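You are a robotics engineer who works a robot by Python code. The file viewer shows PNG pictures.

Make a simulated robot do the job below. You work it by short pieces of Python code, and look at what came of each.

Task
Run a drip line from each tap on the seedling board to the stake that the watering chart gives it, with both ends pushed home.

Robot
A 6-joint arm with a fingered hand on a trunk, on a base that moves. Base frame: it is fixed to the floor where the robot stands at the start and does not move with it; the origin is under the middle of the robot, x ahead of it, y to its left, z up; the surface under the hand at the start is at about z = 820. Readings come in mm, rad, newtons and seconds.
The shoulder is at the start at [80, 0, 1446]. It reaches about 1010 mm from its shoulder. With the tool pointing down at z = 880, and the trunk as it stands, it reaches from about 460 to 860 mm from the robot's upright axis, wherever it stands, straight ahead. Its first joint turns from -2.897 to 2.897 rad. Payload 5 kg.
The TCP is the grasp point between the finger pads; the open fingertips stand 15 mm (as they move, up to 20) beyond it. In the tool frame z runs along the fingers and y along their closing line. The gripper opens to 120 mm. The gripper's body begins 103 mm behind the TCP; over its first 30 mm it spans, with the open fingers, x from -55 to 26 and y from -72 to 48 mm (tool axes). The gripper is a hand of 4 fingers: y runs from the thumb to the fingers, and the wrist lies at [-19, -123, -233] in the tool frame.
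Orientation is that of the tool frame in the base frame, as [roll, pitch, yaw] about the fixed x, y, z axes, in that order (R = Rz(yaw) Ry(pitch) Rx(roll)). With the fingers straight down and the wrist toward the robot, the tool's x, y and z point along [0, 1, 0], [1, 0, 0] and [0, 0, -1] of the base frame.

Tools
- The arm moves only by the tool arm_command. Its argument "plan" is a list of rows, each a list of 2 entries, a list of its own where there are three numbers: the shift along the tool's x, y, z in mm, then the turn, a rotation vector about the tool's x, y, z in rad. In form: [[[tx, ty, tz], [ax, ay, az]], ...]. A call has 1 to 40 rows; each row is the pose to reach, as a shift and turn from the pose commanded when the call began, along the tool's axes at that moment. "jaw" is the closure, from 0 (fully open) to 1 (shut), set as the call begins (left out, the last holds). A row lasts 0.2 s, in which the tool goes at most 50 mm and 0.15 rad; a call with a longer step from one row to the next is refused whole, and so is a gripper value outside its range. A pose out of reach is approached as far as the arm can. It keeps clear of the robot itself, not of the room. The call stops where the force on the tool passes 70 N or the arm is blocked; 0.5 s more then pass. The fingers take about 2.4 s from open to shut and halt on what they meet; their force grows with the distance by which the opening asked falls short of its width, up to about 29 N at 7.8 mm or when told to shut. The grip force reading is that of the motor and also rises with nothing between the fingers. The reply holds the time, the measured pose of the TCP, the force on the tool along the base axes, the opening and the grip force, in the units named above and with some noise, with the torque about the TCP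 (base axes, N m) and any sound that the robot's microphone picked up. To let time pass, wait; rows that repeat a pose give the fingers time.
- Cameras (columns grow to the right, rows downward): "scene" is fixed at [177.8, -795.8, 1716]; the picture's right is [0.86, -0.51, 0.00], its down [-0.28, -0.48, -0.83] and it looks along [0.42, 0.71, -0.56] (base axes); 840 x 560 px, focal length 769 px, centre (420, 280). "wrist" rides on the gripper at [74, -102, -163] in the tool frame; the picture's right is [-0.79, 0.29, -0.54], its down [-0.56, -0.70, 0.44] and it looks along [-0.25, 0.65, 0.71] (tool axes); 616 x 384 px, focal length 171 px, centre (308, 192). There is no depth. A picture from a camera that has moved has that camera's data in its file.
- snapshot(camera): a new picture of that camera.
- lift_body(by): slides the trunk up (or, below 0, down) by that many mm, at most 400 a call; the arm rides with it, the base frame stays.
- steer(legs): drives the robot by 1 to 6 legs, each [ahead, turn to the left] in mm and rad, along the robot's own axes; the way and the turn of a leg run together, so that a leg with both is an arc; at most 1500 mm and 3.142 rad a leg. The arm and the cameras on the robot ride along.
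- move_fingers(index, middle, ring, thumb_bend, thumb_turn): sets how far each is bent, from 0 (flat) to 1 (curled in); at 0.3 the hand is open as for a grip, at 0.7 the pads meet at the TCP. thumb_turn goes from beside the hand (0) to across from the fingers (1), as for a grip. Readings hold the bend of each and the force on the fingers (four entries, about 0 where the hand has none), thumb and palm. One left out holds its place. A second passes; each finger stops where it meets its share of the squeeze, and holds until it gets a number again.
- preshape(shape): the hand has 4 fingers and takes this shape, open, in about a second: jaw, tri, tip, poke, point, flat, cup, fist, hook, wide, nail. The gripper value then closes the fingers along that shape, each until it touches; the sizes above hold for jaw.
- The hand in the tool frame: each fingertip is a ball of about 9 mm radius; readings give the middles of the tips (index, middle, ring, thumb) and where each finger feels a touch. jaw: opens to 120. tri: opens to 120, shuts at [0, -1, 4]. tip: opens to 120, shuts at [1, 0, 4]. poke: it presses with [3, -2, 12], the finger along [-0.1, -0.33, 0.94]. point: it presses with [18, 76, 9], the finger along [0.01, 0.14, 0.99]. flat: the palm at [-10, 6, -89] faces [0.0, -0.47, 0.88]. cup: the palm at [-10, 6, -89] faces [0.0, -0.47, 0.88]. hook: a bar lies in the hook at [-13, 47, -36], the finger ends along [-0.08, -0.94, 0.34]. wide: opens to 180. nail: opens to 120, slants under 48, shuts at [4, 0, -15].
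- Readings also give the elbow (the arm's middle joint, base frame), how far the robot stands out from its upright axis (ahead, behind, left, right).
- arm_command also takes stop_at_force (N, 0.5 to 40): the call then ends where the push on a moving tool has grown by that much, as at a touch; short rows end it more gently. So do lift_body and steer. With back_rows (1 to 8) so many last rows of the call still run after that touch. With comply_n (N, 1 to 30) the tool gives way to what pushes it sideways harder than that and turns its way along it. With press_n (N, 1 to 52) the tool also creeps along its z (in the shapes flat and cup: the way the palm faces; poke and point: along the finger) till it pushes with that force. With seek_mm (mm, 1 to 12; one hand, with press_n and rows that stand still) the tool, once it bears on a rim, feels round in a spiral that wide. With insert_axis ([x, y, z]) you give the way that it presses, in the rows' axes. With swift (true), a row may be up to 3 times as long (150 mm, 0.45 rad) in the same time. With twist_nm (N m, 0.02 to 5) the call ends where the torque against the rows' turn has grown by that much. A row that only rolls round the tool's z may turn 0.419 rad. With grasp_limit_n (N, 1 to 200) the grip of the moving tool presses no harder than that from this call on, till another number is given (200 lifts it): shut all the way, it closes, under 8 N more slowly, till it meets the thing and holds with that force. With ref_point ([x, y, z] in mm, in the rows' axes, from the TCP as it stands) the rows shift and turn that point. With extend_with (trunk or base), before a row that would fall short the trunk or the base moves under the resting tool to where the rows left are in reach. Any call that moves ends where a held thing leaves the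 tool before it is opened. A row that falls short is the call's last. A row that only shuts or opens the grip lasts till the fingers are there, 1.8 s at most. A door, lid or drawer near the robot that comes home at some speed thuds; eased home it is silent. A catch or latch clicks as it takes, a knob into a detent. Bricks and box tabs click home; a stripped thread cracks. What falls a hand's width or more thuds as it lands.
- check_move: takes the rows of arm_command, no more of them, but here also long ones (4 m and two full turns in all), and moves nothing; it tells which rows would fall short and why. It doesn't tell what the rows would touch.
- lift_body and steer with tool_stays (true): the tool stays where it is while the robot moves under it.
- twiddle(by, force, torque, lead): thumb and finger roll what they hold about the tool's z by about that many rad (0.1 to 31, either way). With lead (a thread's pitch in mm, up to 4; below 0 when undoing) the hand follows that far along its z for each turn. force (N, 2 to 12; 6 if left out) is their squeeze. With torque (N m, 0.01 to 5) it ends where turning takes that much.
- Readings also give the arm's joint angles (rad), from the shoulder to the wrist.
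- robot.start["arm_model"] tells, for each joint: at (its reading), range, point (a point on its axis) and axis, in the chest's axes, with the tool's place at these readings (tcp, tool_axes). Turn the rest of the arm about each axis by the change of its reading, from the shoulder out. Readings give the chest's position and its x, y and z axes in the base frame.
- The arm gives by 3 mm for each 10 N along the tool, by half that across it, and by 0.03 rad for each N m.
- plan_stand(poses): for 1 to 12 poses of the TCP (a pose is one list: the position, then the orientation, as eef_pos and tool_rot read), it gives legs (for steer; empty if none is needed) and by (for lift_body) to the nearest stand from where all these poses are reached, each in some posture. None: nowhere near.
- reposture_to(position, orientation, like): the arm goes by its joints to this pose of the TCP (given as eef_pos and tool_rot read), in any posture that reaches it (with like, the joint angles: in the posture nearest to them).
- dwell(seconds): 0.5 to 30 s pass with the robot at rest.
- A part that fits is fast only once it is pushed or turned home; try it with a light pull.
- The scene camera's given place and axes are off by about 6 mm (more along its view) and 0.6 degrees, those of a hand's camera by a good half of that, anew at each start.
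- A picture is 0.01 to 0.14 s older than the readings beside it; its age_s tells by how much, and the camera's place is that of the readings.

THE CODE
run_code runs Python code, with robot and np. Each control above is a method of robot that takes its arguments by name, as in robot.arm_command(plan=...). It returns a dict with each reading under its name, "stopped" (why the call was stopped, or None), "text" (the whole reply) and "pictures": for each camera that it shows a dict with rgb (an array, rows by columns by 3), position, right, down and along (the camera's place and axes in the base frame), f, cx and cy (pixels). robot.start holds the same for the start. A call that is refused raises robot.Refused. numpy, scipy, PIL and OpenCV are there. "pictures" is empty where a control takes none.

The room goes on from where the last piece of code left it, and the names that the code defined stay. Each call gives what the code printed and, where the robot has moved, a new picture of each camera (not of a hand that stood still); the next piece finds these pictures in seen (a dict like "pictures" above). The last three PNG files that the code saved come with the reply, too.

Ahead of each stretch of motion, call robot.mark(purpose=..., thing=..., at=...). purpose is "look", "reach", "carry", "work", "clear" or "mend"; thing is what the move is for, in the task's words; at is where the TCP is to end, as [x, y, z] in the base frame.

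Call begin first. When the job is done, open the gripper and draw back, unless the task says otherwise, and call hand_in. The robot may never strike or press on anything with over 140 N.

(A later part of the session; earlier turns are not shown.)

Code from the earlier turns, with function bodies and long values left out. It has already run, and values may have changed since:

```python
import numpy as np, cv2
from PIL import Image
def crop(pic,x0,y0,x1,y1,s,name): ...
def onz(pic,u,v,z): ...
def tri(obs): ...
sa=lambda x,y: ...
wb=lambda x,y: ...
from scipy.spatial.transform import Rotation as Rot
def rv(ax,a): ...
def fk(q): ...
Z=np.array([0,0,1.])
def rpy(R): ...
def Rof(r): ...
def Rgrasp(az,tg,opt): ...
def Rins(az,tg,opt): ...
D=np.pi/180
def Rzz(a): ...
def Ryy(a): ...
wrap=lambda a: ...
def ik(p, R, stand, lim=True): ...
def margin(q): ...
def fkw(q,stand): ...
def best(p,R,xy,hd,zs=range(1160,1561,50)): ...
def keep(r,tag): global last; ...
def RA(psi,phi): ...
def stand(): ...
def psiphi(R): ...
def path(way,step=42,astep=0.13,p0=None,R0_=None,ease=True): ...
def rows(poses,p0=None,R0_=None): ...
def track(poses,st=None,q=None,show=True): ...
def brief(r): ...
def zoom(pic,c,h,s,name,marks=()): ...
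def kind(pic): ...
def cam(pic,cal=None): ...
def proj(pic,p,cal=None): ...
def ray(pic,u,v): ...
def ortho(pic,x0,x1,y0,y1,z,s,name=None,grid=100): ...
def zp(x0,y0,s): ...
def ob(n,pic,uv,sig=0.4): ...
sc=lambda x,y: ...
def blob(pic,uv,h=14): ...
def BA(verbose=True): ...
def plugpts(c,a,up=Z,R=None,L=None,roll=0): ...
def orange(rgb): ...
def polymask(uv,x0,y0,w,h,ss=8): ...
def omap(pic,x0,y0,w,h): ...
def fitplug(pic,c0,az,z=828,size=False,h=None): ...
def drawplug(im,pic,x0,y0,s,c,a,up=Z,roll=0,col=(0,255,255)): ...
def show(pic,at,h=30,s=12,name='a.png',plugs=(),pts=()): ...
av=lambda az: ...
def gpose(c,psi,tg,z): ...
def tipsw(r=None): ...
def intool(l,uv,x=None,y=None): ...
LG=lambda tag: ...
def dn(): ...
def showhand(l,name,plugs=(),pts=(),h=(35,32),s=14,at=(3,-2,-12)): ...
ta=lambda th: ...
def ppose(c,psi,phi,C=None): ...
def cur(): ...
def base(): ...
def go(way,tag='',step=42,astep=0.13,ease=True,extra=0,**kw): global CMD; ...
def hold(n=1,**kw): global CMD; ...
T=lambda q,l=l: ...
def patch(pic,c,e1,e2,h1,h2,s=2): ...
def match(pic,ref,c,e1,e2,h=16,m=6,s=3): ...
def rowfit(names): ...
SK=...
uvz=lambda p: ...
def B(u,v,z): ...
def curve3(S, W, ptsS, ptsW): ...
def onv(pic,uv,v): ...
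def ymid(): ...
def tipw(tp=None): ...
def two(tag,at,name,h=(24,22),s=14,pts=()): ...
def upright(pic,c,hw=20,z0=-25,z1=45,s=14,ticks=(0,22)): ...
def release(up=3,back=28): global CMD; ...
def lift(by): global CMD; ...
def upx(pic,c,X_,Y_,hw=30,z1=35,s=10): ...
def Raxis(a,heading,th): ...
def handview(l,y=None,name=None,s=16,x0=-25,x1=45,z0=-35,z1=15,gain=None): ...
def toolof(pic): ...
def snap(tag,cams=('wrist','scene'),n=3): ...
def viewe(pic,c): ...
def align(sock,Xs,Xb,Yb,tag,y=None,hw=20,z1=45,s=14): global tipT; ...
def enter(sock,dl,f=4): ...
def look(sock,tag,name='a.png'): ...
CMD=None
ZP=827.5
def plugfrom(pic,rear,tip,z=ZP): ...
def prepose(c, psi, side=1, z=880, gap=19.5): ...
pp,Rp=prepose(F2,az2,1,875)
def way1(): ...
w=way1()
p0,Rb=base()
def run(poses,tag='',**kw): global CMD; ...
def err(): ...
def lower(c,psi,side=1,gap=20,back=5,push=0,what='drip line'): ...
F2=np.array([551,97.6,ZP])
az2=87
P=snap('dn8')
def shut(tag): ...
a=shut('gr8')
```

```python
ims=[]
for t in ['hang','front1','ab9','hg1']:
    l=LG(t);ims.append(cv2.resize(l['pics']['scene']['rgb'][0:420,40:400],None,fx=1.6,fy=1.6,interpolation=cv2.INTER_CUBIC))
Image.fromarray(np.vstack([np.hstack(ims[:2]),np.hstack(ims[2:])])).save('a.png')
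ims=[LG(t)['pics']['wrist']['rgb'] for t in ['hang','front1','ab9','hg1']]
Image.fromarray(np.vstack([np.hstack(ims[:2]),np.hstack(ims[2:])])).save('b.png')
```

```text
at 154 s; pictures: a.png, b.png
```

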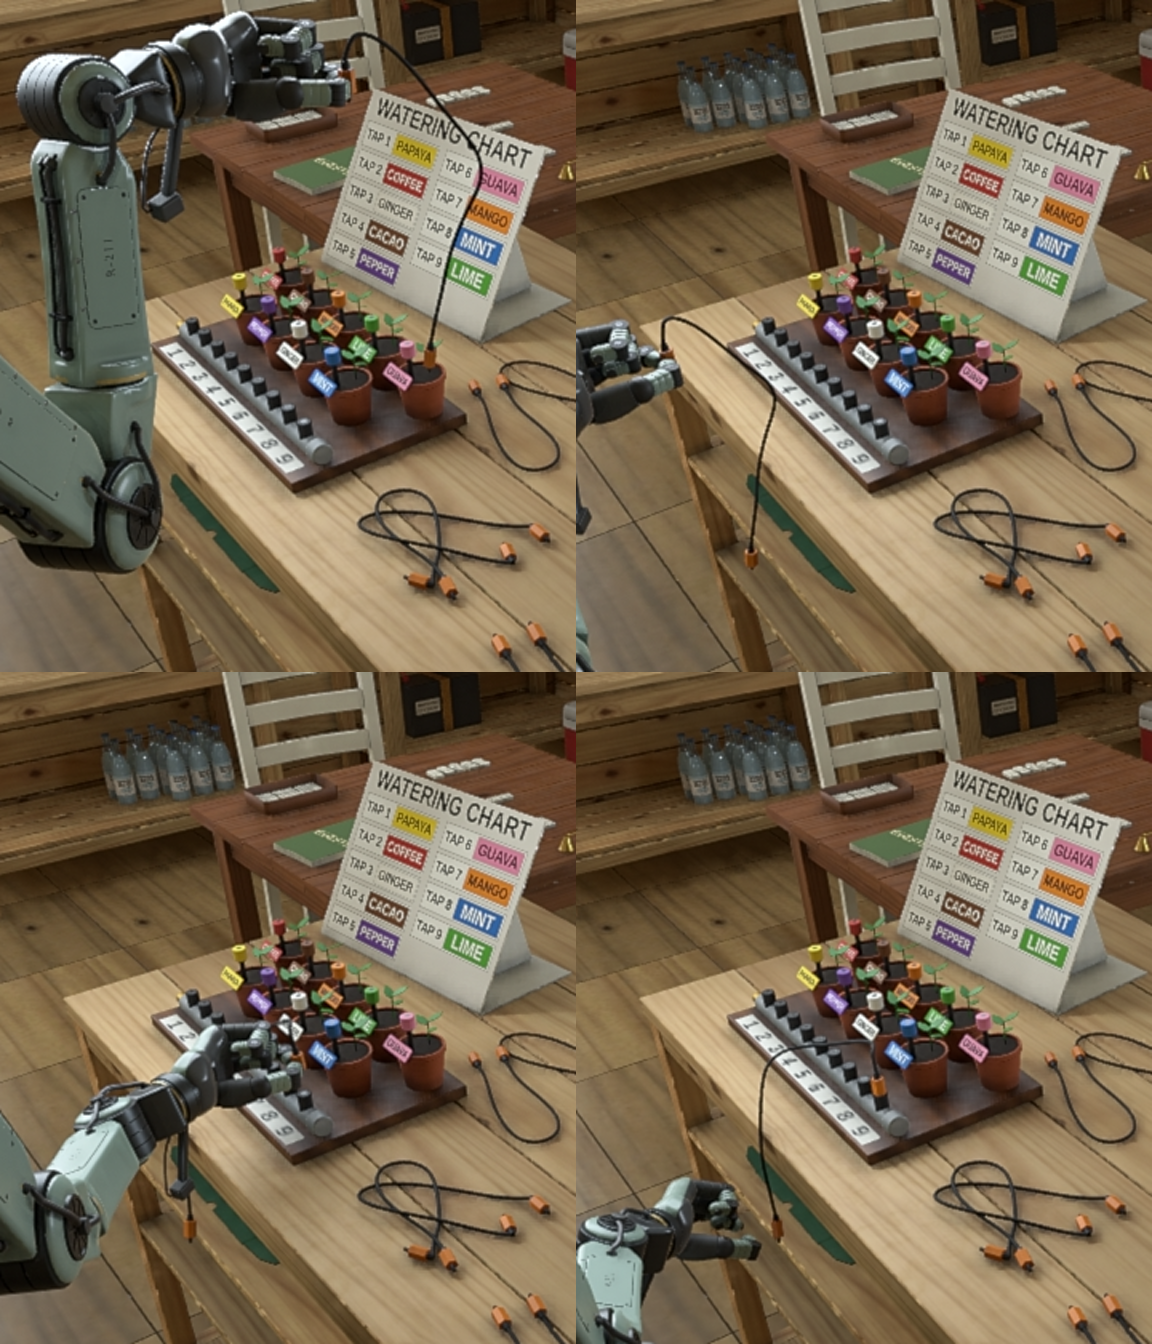

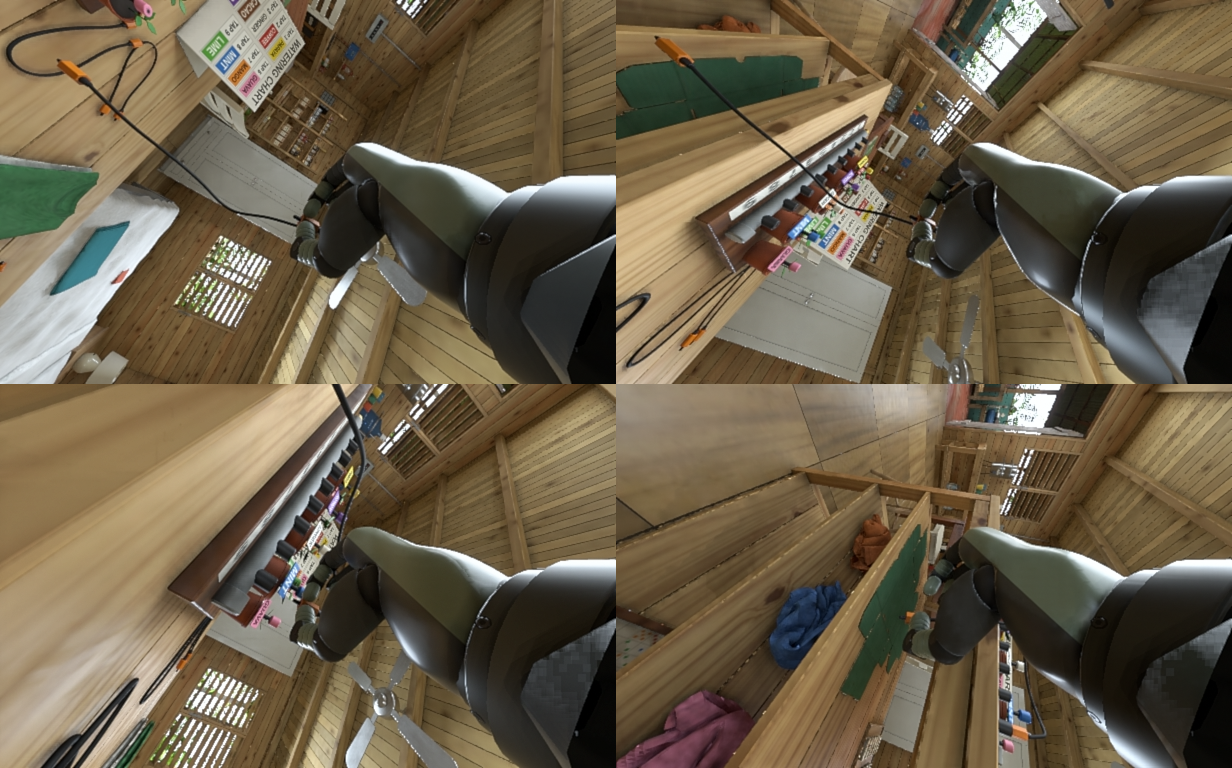

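```python
Cp=np.array([3.8,-2.6,-8.0])
def wp(c,psi,phi): return ppose(c,psi,phi)
def layway(u):
    return [wp(B(u-20,-238,1170),194,-88),wp(B(u-70,-230,1060),196,-88),wp(B(u-75,-200,1038),194,-88),wp(B(u-65,-140,1010),186,-88),wp(B(u-8,-45,962),175,-88),wp(B(u,0,880.8+18+9+14),173,-88)]
p0,Rc=cur();c0=p0+Rc@Cp
w1=[(p0+10*Z,Rc),(p0+35*Z,Rc)]
w2=[wp(c0+[0,0,110],95,-20),wp(c0+[0,30,260],120,-58),wp([540,220,1215],150,-84),wp([440,430,1235],178,-88)]+layway(-45)
t=track(path(w1+w2,step=46,astep=0.14));print(np.round(t['Q'],2)[::3])
hold(1,jaw=1,grasp_limit_n=200)
robot.mark(purpose='carry',thing='drip line to tap 8',at=[float(v) for v in w2[-1][0]])
go(w1,step=14)
snap('lf8',cams=('wrist',));handview(LG('lf8'),name='a.png')
```

```text
rows 36 margin 0.09 maxjump 0.14 elbow z 949 wrist z 953 end q [-1.24, 0.39, 0.0, 1.17, -1.54, -0.71, 0.01]
[[-0.2 -0.   0.   2.  -0.2 -1.4  0.2]
 [-0.4  0.1  0.   2.1 -0.4 -1.7 -0. ]
 [-0.5  0.2  0.   2.2 -0.7 -1.7 -0.3]
 [-0.7  0.2  0.   2.3 -0.9 -1.6 -0.7]
 [-0.8  0.2  0.   2.4 -0.8 -1.4 -1. ]
 [-0.9  0.2  0.   2.5 -0.7 -1.3 -1.3]
 [-1.1  0.3  0.   2.4 -0.6 -1.2 -1.3]
 [-1.3  0.3  0.   2.3 -0.7 -1.2 -1.3]
 [-1.6  0.3  0.   2.2 -0.8 -1.1 -1.1]
 [-1.6  0.2  0.   1.9 -0.9 -0.9 -0.8]
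 [-1.5  0.3  0.   1.6 -1.2 -0.8 -0.5]
 [-1.3  0.3  0.   1.4 -1.4 -0.8 -0.2]]
t 154.7 pos [551.6  89.1 814.2] psi,phi 86.9 -0.2 F [0.3, 0.2, 3.8] T [0.0, -0.02, 0.0] w 10.0 gf 17.6 ff [20.5, 0.0, 0.0, 0.0, 19.9, 0.0] stopped None
  tips [5.3, 11.7, -15.8] [1.4, -15.9, -17.3] q [-0.213, -0.023, 0.0, 2.0, -0.166, -1.353, 0.248] chest z 1356.4
  | mean force: [-0.09, -0.28, 2.98]
  | touch: [[4.3, 5.5, -13.2], -, -, [3.2, -8.6, -14.2]]
  | joints allow a turn about the tool's z of: [1.396, -1.92]
rows 4 margin 0.50 maxjump 0.03 elbow z 949 wrist z 1054 end q [-0.22, 0.01, 0.0, 2.07, -0.16, -1.45, 0.23]
t 156.0 pos [553.9  85.9 846. ] psi,phi 86.9 -0.2 F [0.5, -0.3, 0.5] T [0.0, 0.02, 0.02] w 6.7 gf 11.8 ff [8.4, 0.0, 0.1, 0.1, 8.7, 0.1] stopped None
  tips [4.5, 11.8, -13.7] [2.9, -15.0, -16.7] q [-0.211, 0.007, 0.0, 2.068, -0.161, -1.45, 0.229] chest z 1356.4
  | touch: [[0.8, 5.5, -9.0], -, -, [1.9, -7.2, -10.9]]
  | joints allow a turn about the tool's z of: [1.222, -1.745]
  err [ 1.2 -2.2 -2.2] [0.1 0.1 0.1]
hand view y -1.1 x=X/16+-25 z=Y/16+-35
at 156 s; pictures: scene, wrist, a.png
```

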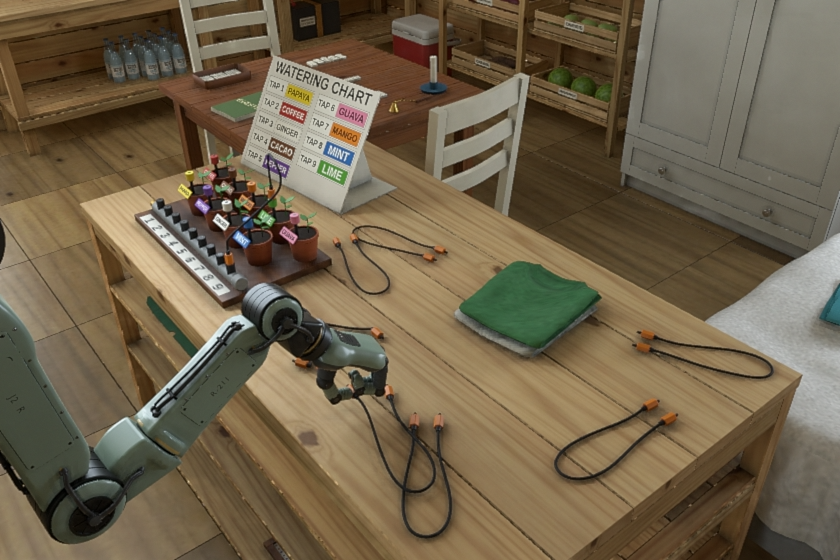

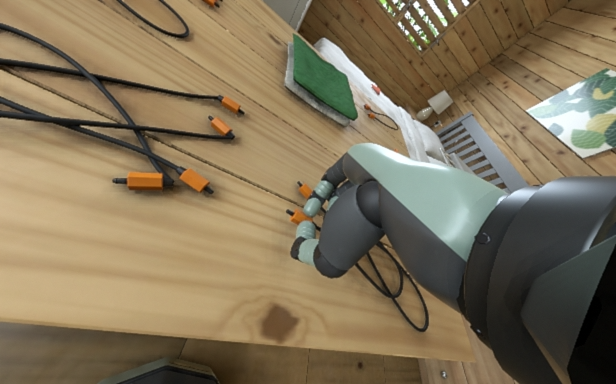

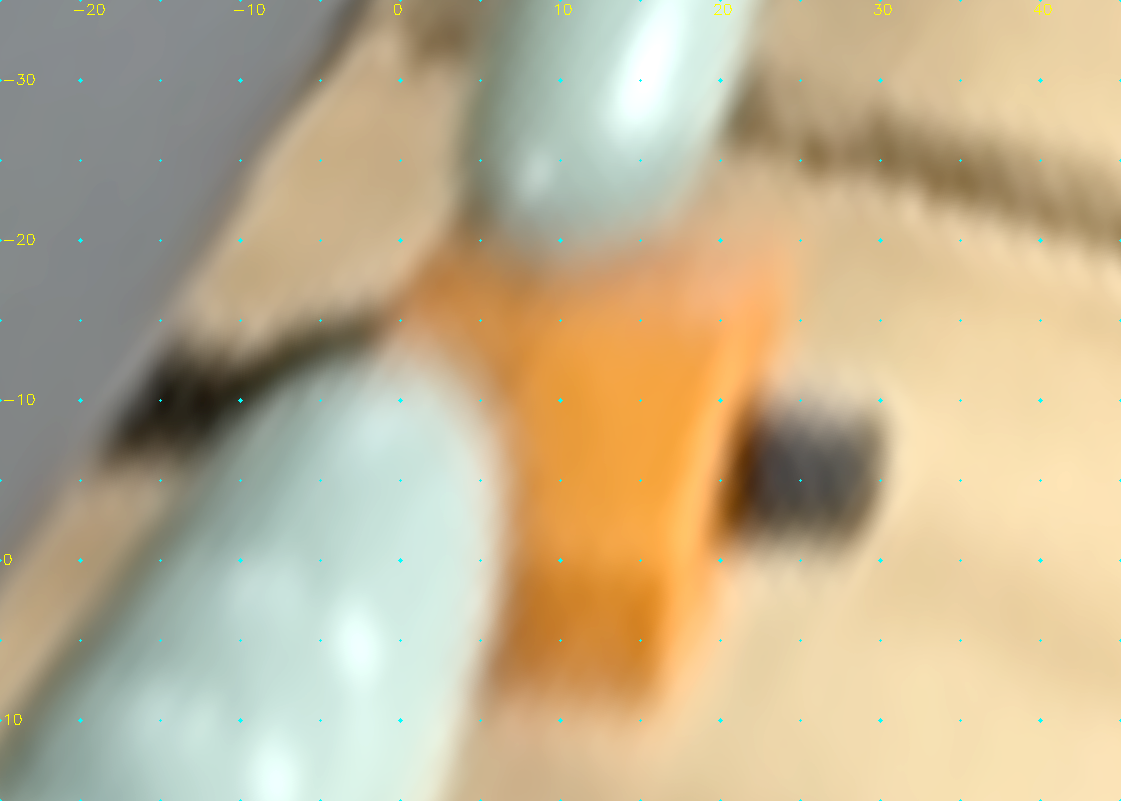

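```python
go(w2,step=46,astep=0.14,jaw=1,grasp_limit_n=200)
look('tap8','ab8');handview(LG('ab8'),name='b.png')
```

```text
rows 35 margin 0.09 maxjump 0.14 elbow z 951 wrist z 953 end q [-1.24, 0.39, 0.0, 1.17, -1.54, -0.71, 0.0]
t 163.7 pos [498.9 593.  925. ] psi,phi 173.1 -88.3 F [0.2, -1.3, -0.9] T [-0.04, 0.06, 0.03] w 3.9 gf 28.6 ff [26.2, 0.0, 0.1, 0.1, 25.9, 0.1] stopped None
  tips [6.2, 10.4, -13.8] [3.4, -14.6, -15.7] q [-1.236, 0.386, 0.0, 1.175, -1.55, -0.709, 0.014] chest z 1356.4
  | touch: [[3.3, 5.5, -7.8], -, -, [2.4, -7.9, -9.1]]
  | joints allow a turn about the tool's z of: [0.698, -1.571]
  err [ 0.7 -2.3 -0.3] [-0.1 -0.3  0.1]
hand view y -1.6 x=X/16+-25 z=Y/16+-35
at 164 s; pictures: scene, wrist, a.png, b.png
```

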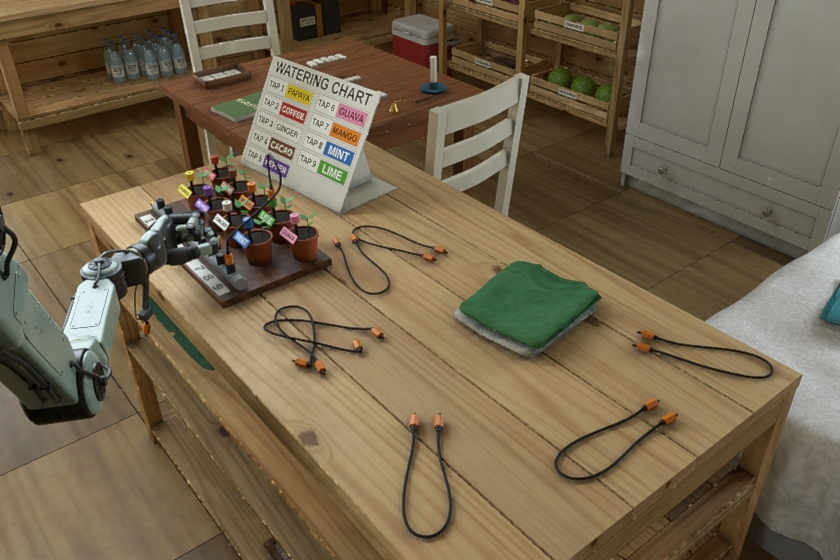

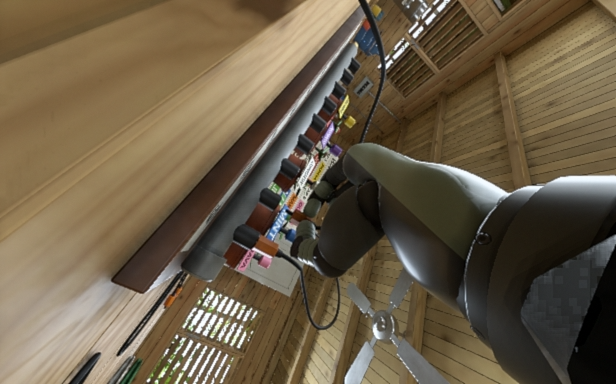

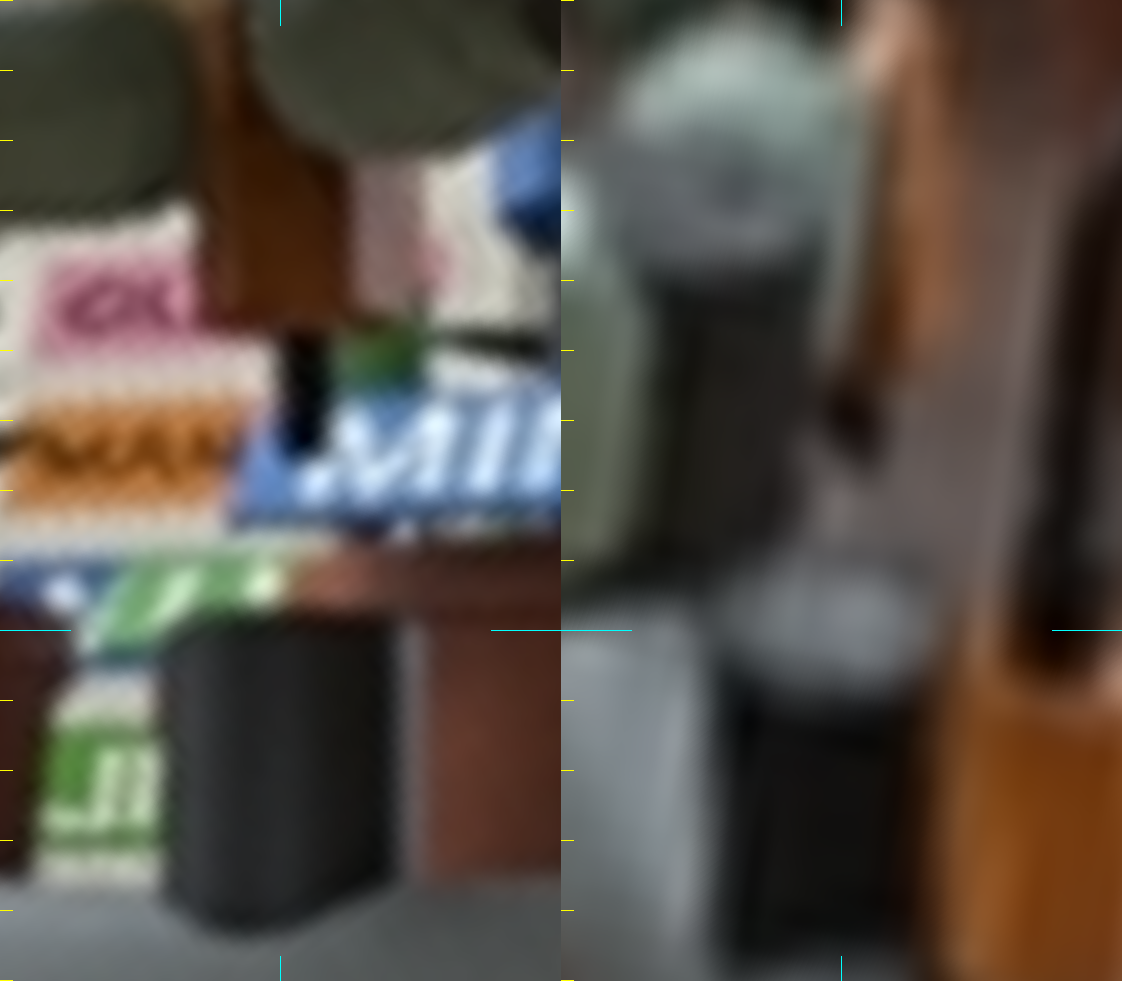

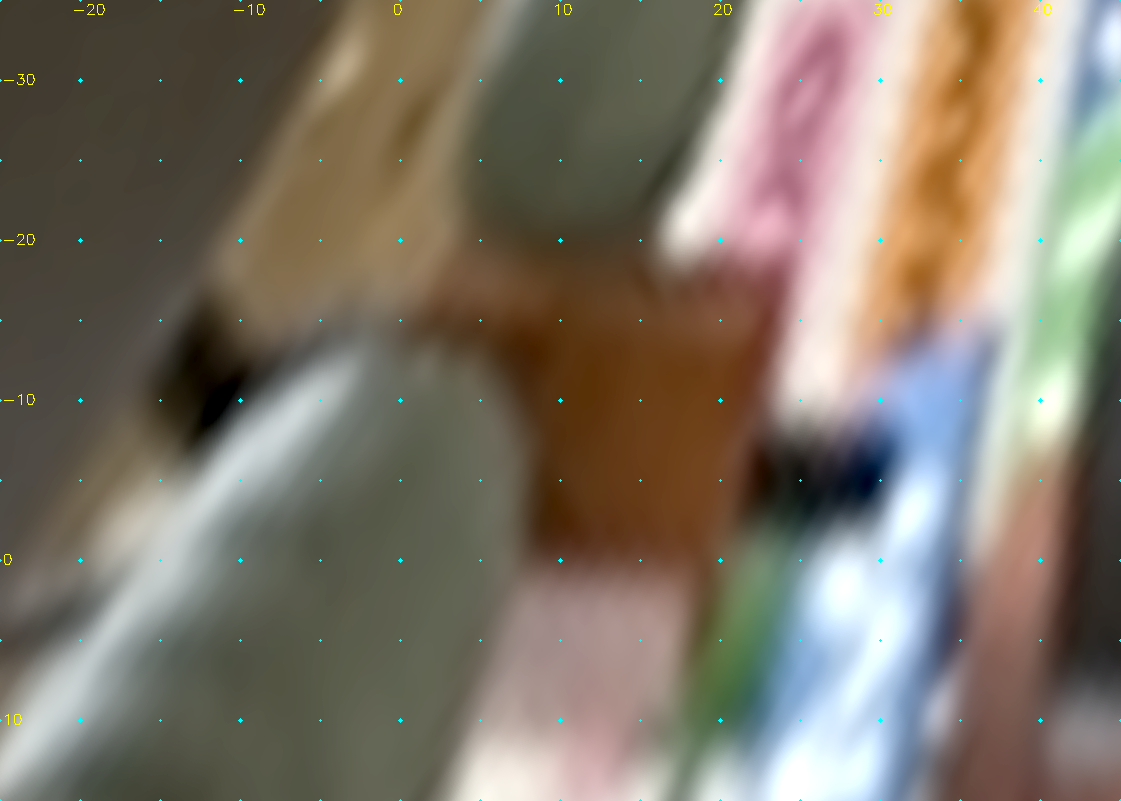

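```python
def off2(sock,tag,Xw,Xs,Xw0=280,Xs0=270):
    """offset of the barb from the socket from the two upright views (scene X without the 560)"""
    l=LG(tag);e1,_=viewe(l['pics']['wrist'],SK[sock]);e2,_=viewe(l['pics']['scene'],SK[sock])
    d=np.linalg.solve(np.array([e1[:2],e2[:2]]),[(Xw-Xw0)/14,(Xs-Xs0)/14]);print('two views: barb off',d);return np.r_[d,0]
def press(sock,n=8,f=18):
    r=hold(n,press_n=f,insert_axis=dn());ok='snap' in r['text']
    print('tip rel',uvz(tipw())-uvz(SK[sock]),'SNAP' if ok else 'no snap');return ok
d2=off2('tap8','ab8',303,300,280,267)
dl=align('tap8',280,303,455,'ab8')
dl[:2]=(dl[:2]-d2[:2])/2;print(dl)
enter('tap8',dl)
if tipw()[2]<SK['tap8'][2]-1.3: press('tap8')
look('tap8','in8')
```

```text
two views: barb off [ 2.3 -0.7]
tip in hand [30.6 -1.6 -5. ] shift [ -3.2   0.3 -13. ] across -1.7 along -2.8
[ -2.7   0.5 -13. ]
rows 8 margin 1.06 maxjump 0.02 elbow z 995 wrist z 932 end q [-1.24, 0.4, 0.0, 1.09, -1.62, -0.72, 0.11]
t 165.8 pos [496.  593.4 912.7] psi,phi 173.2 -88.2 F [-0.4, -0.4, -0.1] T [0.01, 0.0, -0.02] w 3.8 gf 29.2 ff [28.9, 0.0, 0.1, 0.0, 27.8, 0.0] stopped stopped in row 6: the force on the tool changed by as much as was asked; the commanded pose now lies on the row's line, as far along as the tool got
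  tips [5.7, 10.8, -13.6] [3.4, -14.6, -15.7] q [-1.241, 0.386, 0.0, 1.14, -1.59, -0.712, 0.066] chest z 1357.1
  | touch: [[5.3, 4.9, -9.4], -, -, [3.0, -8.1, -8.8]]
  | joints allow a turn about the tool's z of: [0.698, -1.571]
  | stopped in row 6: the force on the tool changed by as much as was asked; the commanded pose now lies on the row's line, as far along as the tool got
tip rel [ 1.2 -0.1  1.5]
at 166 s; pictures: scene, wrist, a.png
```

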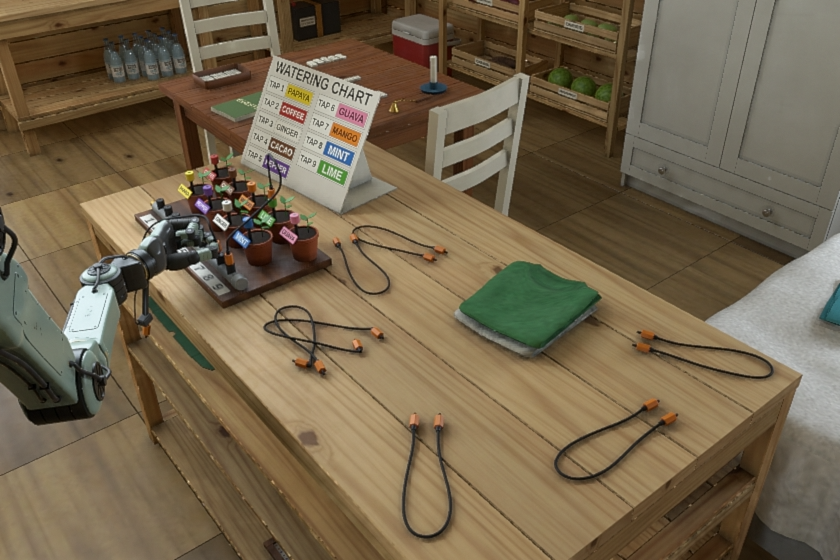

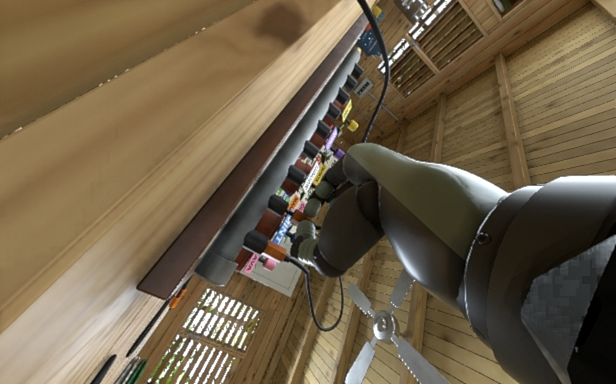

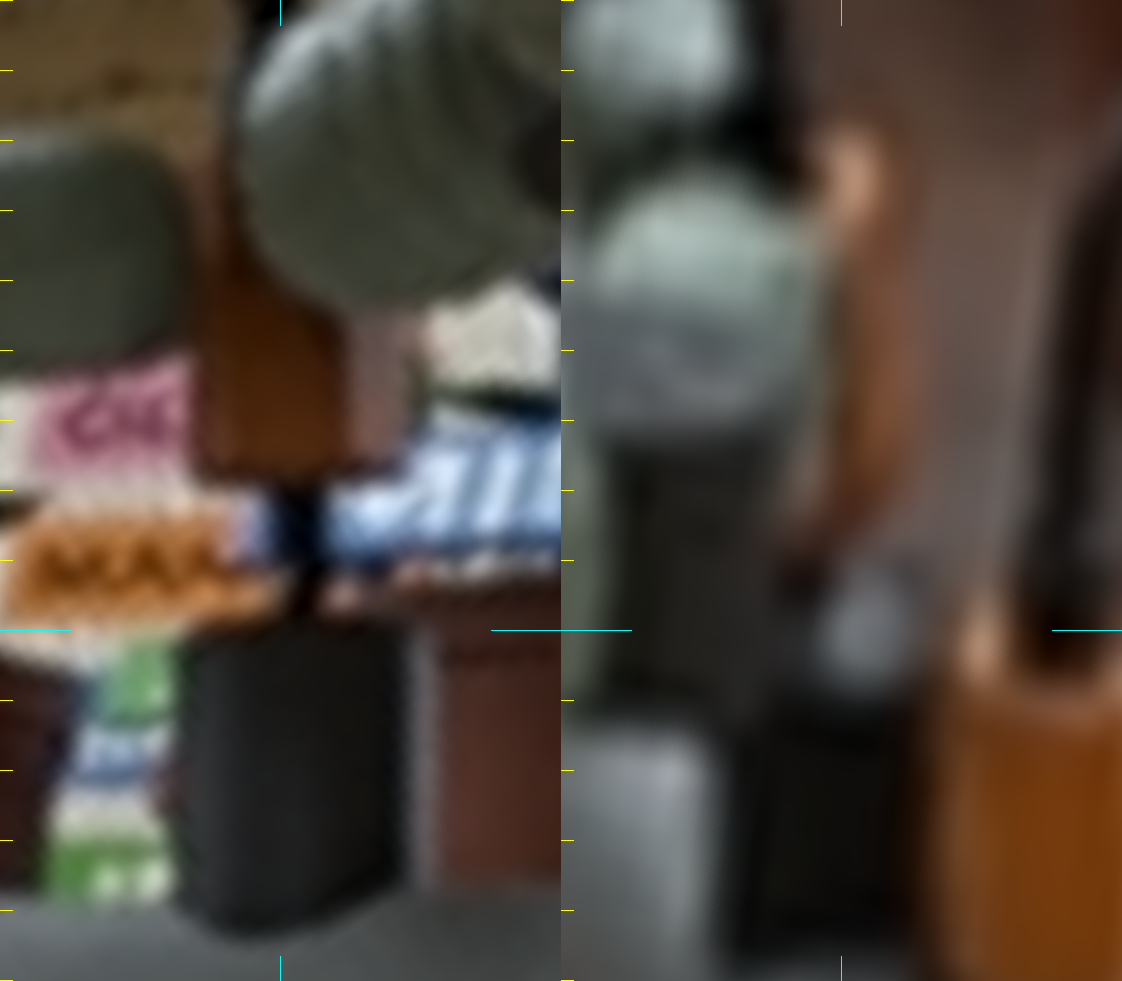

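```python
tipT=np.array([30.8,-3.1,-7.3]);print(uvz(tipw())-uvz(SK['tap8']),tipw()-SK['tap8'])
p0,Rc=cur();h=np.array([2.2,1.5,0])
robot.mark(purpose='work',thing='drip line into tap 8',at=[float(v) for v in p0+h-10*Z])
run([(p0+h*0.6+0.8*Z,Rc),(p0+h+0.5*Z,Rc),(p0+h-2*Z,Rc),(p0+h-4.5*Z,Rc),(p0+h-7*Z,Rc),(p0+h-9*Z,Rc)],stop_at_force=4)
print('tip rel',tipw()-SK['tap8'])
if tipw()[2]<SK['tap8'][2]-0.3: press('tap8')
look('tap8','in8b')
```

```text
[ 2.1 -2.5  0.9] [-2.1 -2.5  0.9]
rows 6 margin 1.05 maxjump 0.01 elbow z 996 wrist z 930 end q [-1.24, 0.4, 0.0, 1.09, -1.63, -0.71, 0.12]
t 167.4 pos [497.8 594.9 911.6] psi,phi 173.2 -88.2 F [0.4, -1.1, -0.8] T [-0.05, 0.01, 0.02] w 4.3 gf 28.5 ff [27.9, 0.1, 0.0, 0.0, 30.2, 0.1] stopped stopped in row 5: the force on the tool changed by as much as was asked; the commanded pose now lies on the row's line, as far along as the tool got
  tips [5.4, 10.3, -13.9] [3.4, -14.6, -15.7] q [-1.239, 0.393, 0.0, 1.126, -1.593, -0.71, 0.073] chest z 1357.1
  | touch: [[2.5, 5.2, -9.4], -, -, [5.0, -7.1, -9.9]]
  | joints allow a turn about the tool's z of: [0.698, -1.571]
  | stopped in row 5: the force on the tool changed by as much as was asked; the commanded pose now lies on the row's line, as far along as the tool got
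tip rel [-0.6 -1.   0.2]
at 167 s; pictures: scene, wrist, a.png
```

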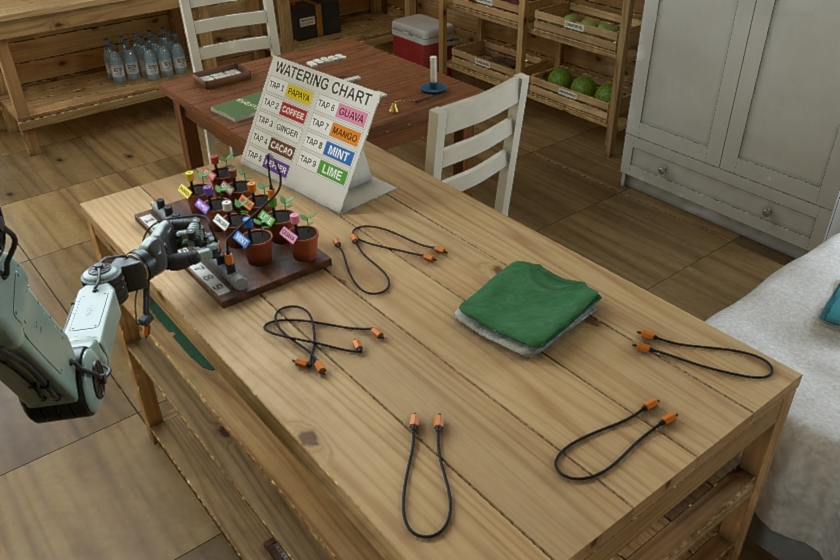

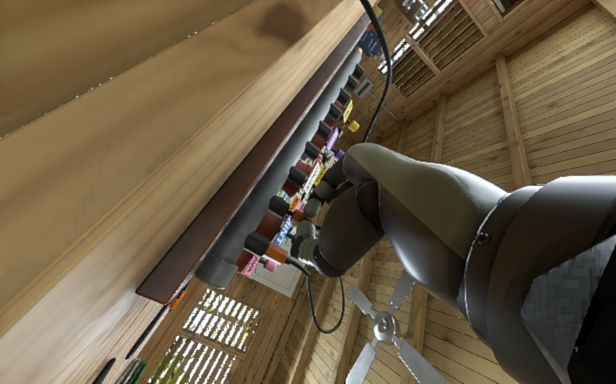

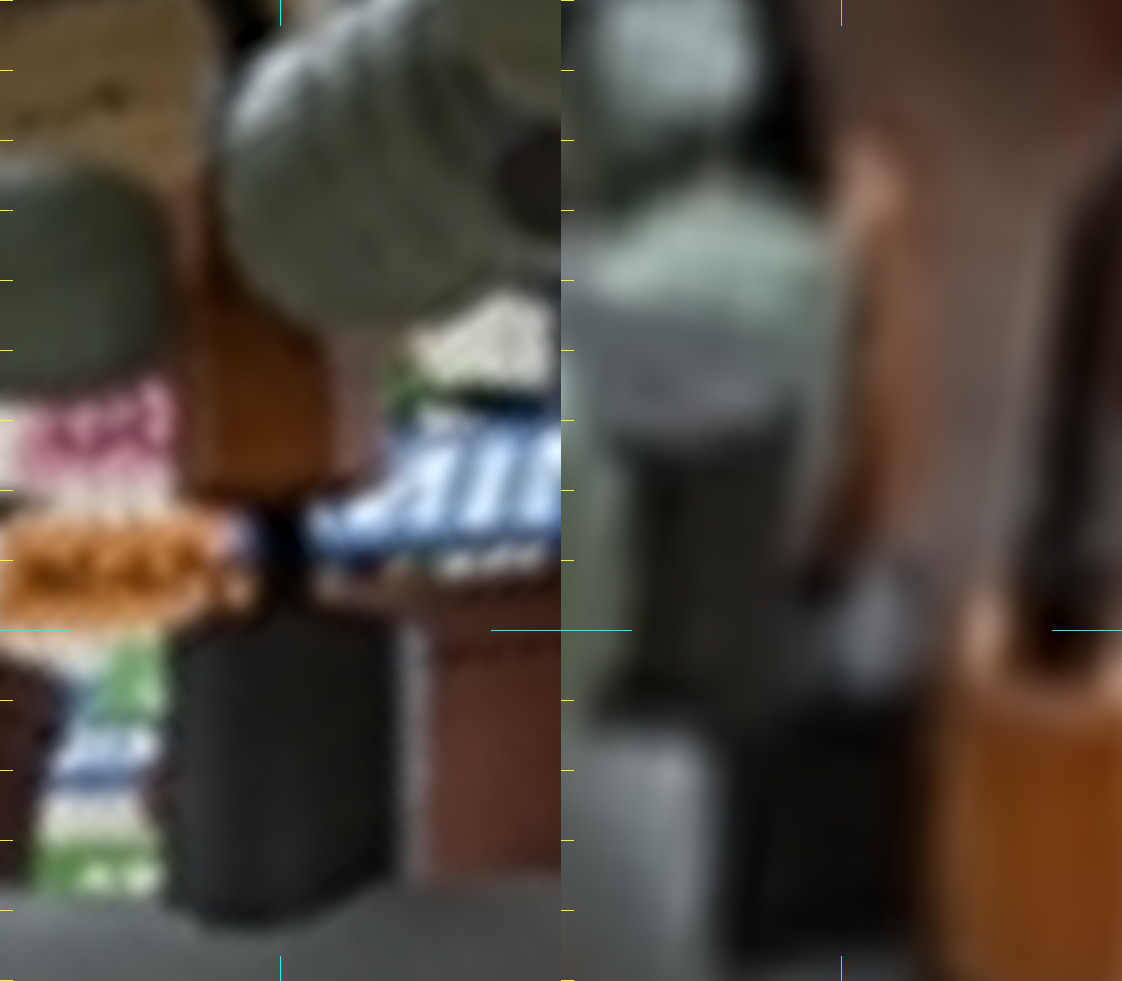

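```python
p0,Rc=cur()
r=run([(p0+[0.5,0.2,0],Rc)]*8,press_n=18,insert_axis=dn())
print('tip rel',tipw()-SK['tap8'])
look('tap8','in8c')
```

```text
rows 8 margin 1.08 maxjump 0.01 elbow z 997 wrist z 938 end q [-1.24, 0.4, 0.0, 1.11, -1.6, -0.71, 0.08]
t 169.2 pos [498.7 595.8 901.9] psi,phi 173.2 -88.3 F [-3.3, -4.5, 12.9] T [-0.13, 0.18, 0.01] w 4.0 gf 28.8 ff [28.1, 0.1, 0.0, 0.1, 31.4, 0.1] stopped None
  tips [4.6, 10.4, -15.0] [1.9, -15.7, -16.2] q [-1.237, 0.407, 0.0, 1.068, -1.648, -0.712, 0.143] chest z 1355.5
  | mean force: [-1.85, -3.41, 12.36]
  | touch: [[0.9, 4.0, -8.8], -, -, [2.3, -9.0, -10.0]]
  | joints allow a turn about the tool's z of: [0.524, -1.571]
  | heard: snap
tip rel [ 0.4  0.  -9.5]
at 169 s; pictures: scene, wrist, a.png
```

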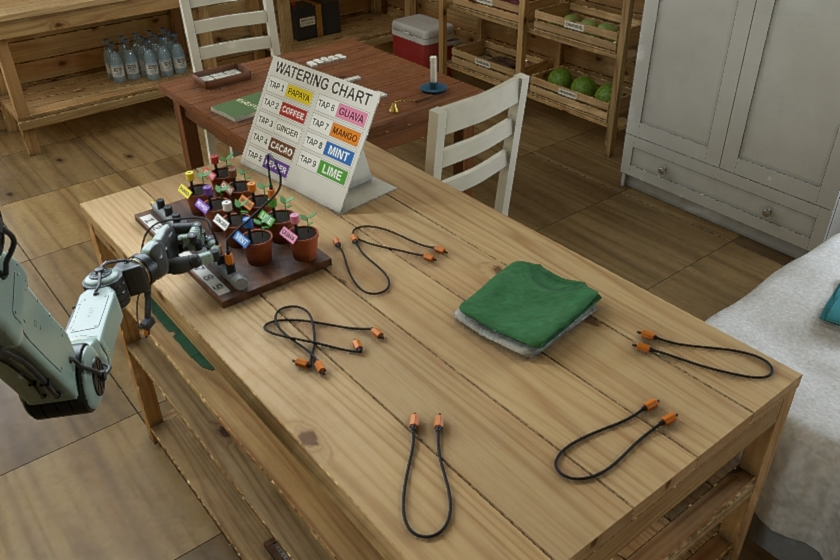

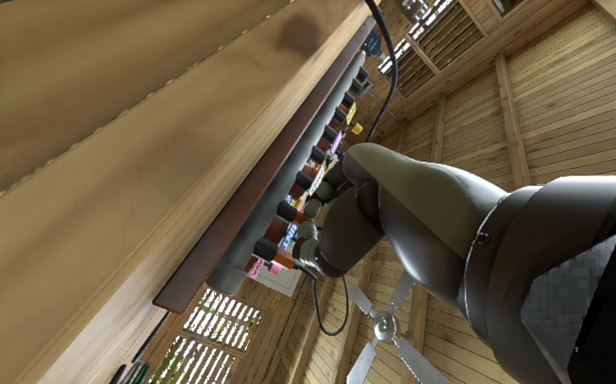

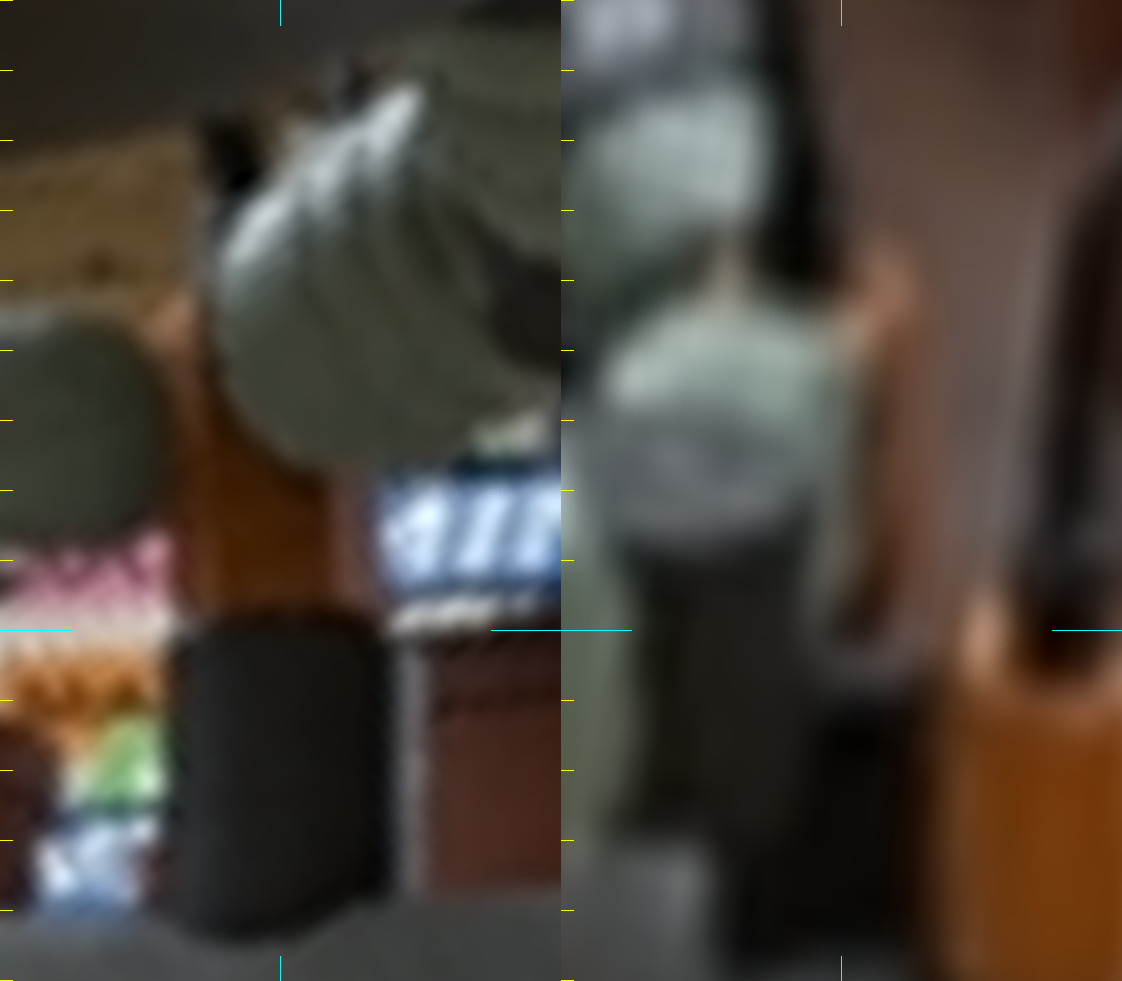

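```python
tipT=np.array([30.8,-2.2,-7.1])
l=LG('in8c');zoom(l['pics']['wrist'],(320,290),(60,55),8,'a.png')
l2=LG('rellime');zoom(l2['pics']['wrist'],(230,300),(230,90),3,'b.png')
def tohang(u):
    p0,Rc=cur()
    return [(p0-Rc[:,2]*30+2*Z,Rc),ppose(B(u+8,-120,912),178,-86),ppose(B(u+8,-215,880),184,-78),ppose(B(u-25,-222,770),188,-66),ppose(B(u-59,-195,712),188,-62)]
t=track(path(tohang(-45)))
show(l['pics']['scene'],B(-104,-149,740),(40,45),8,'c.png',pts=[B(-104,-149,701)])
```

```text
a.png origin 260 235 scale 8
b.png origin 0 210 scale 3
rows 11 margin 0.86 maxjump 0.21 elbow z 954 wrist z 838 end q [-1.49, 0.34, 0.0, 0.89, -1.37, -0.6, 0.34]
c.png origin 114 278 scale 8
at 169 s; pictures: a.png, b.png, c.png
```

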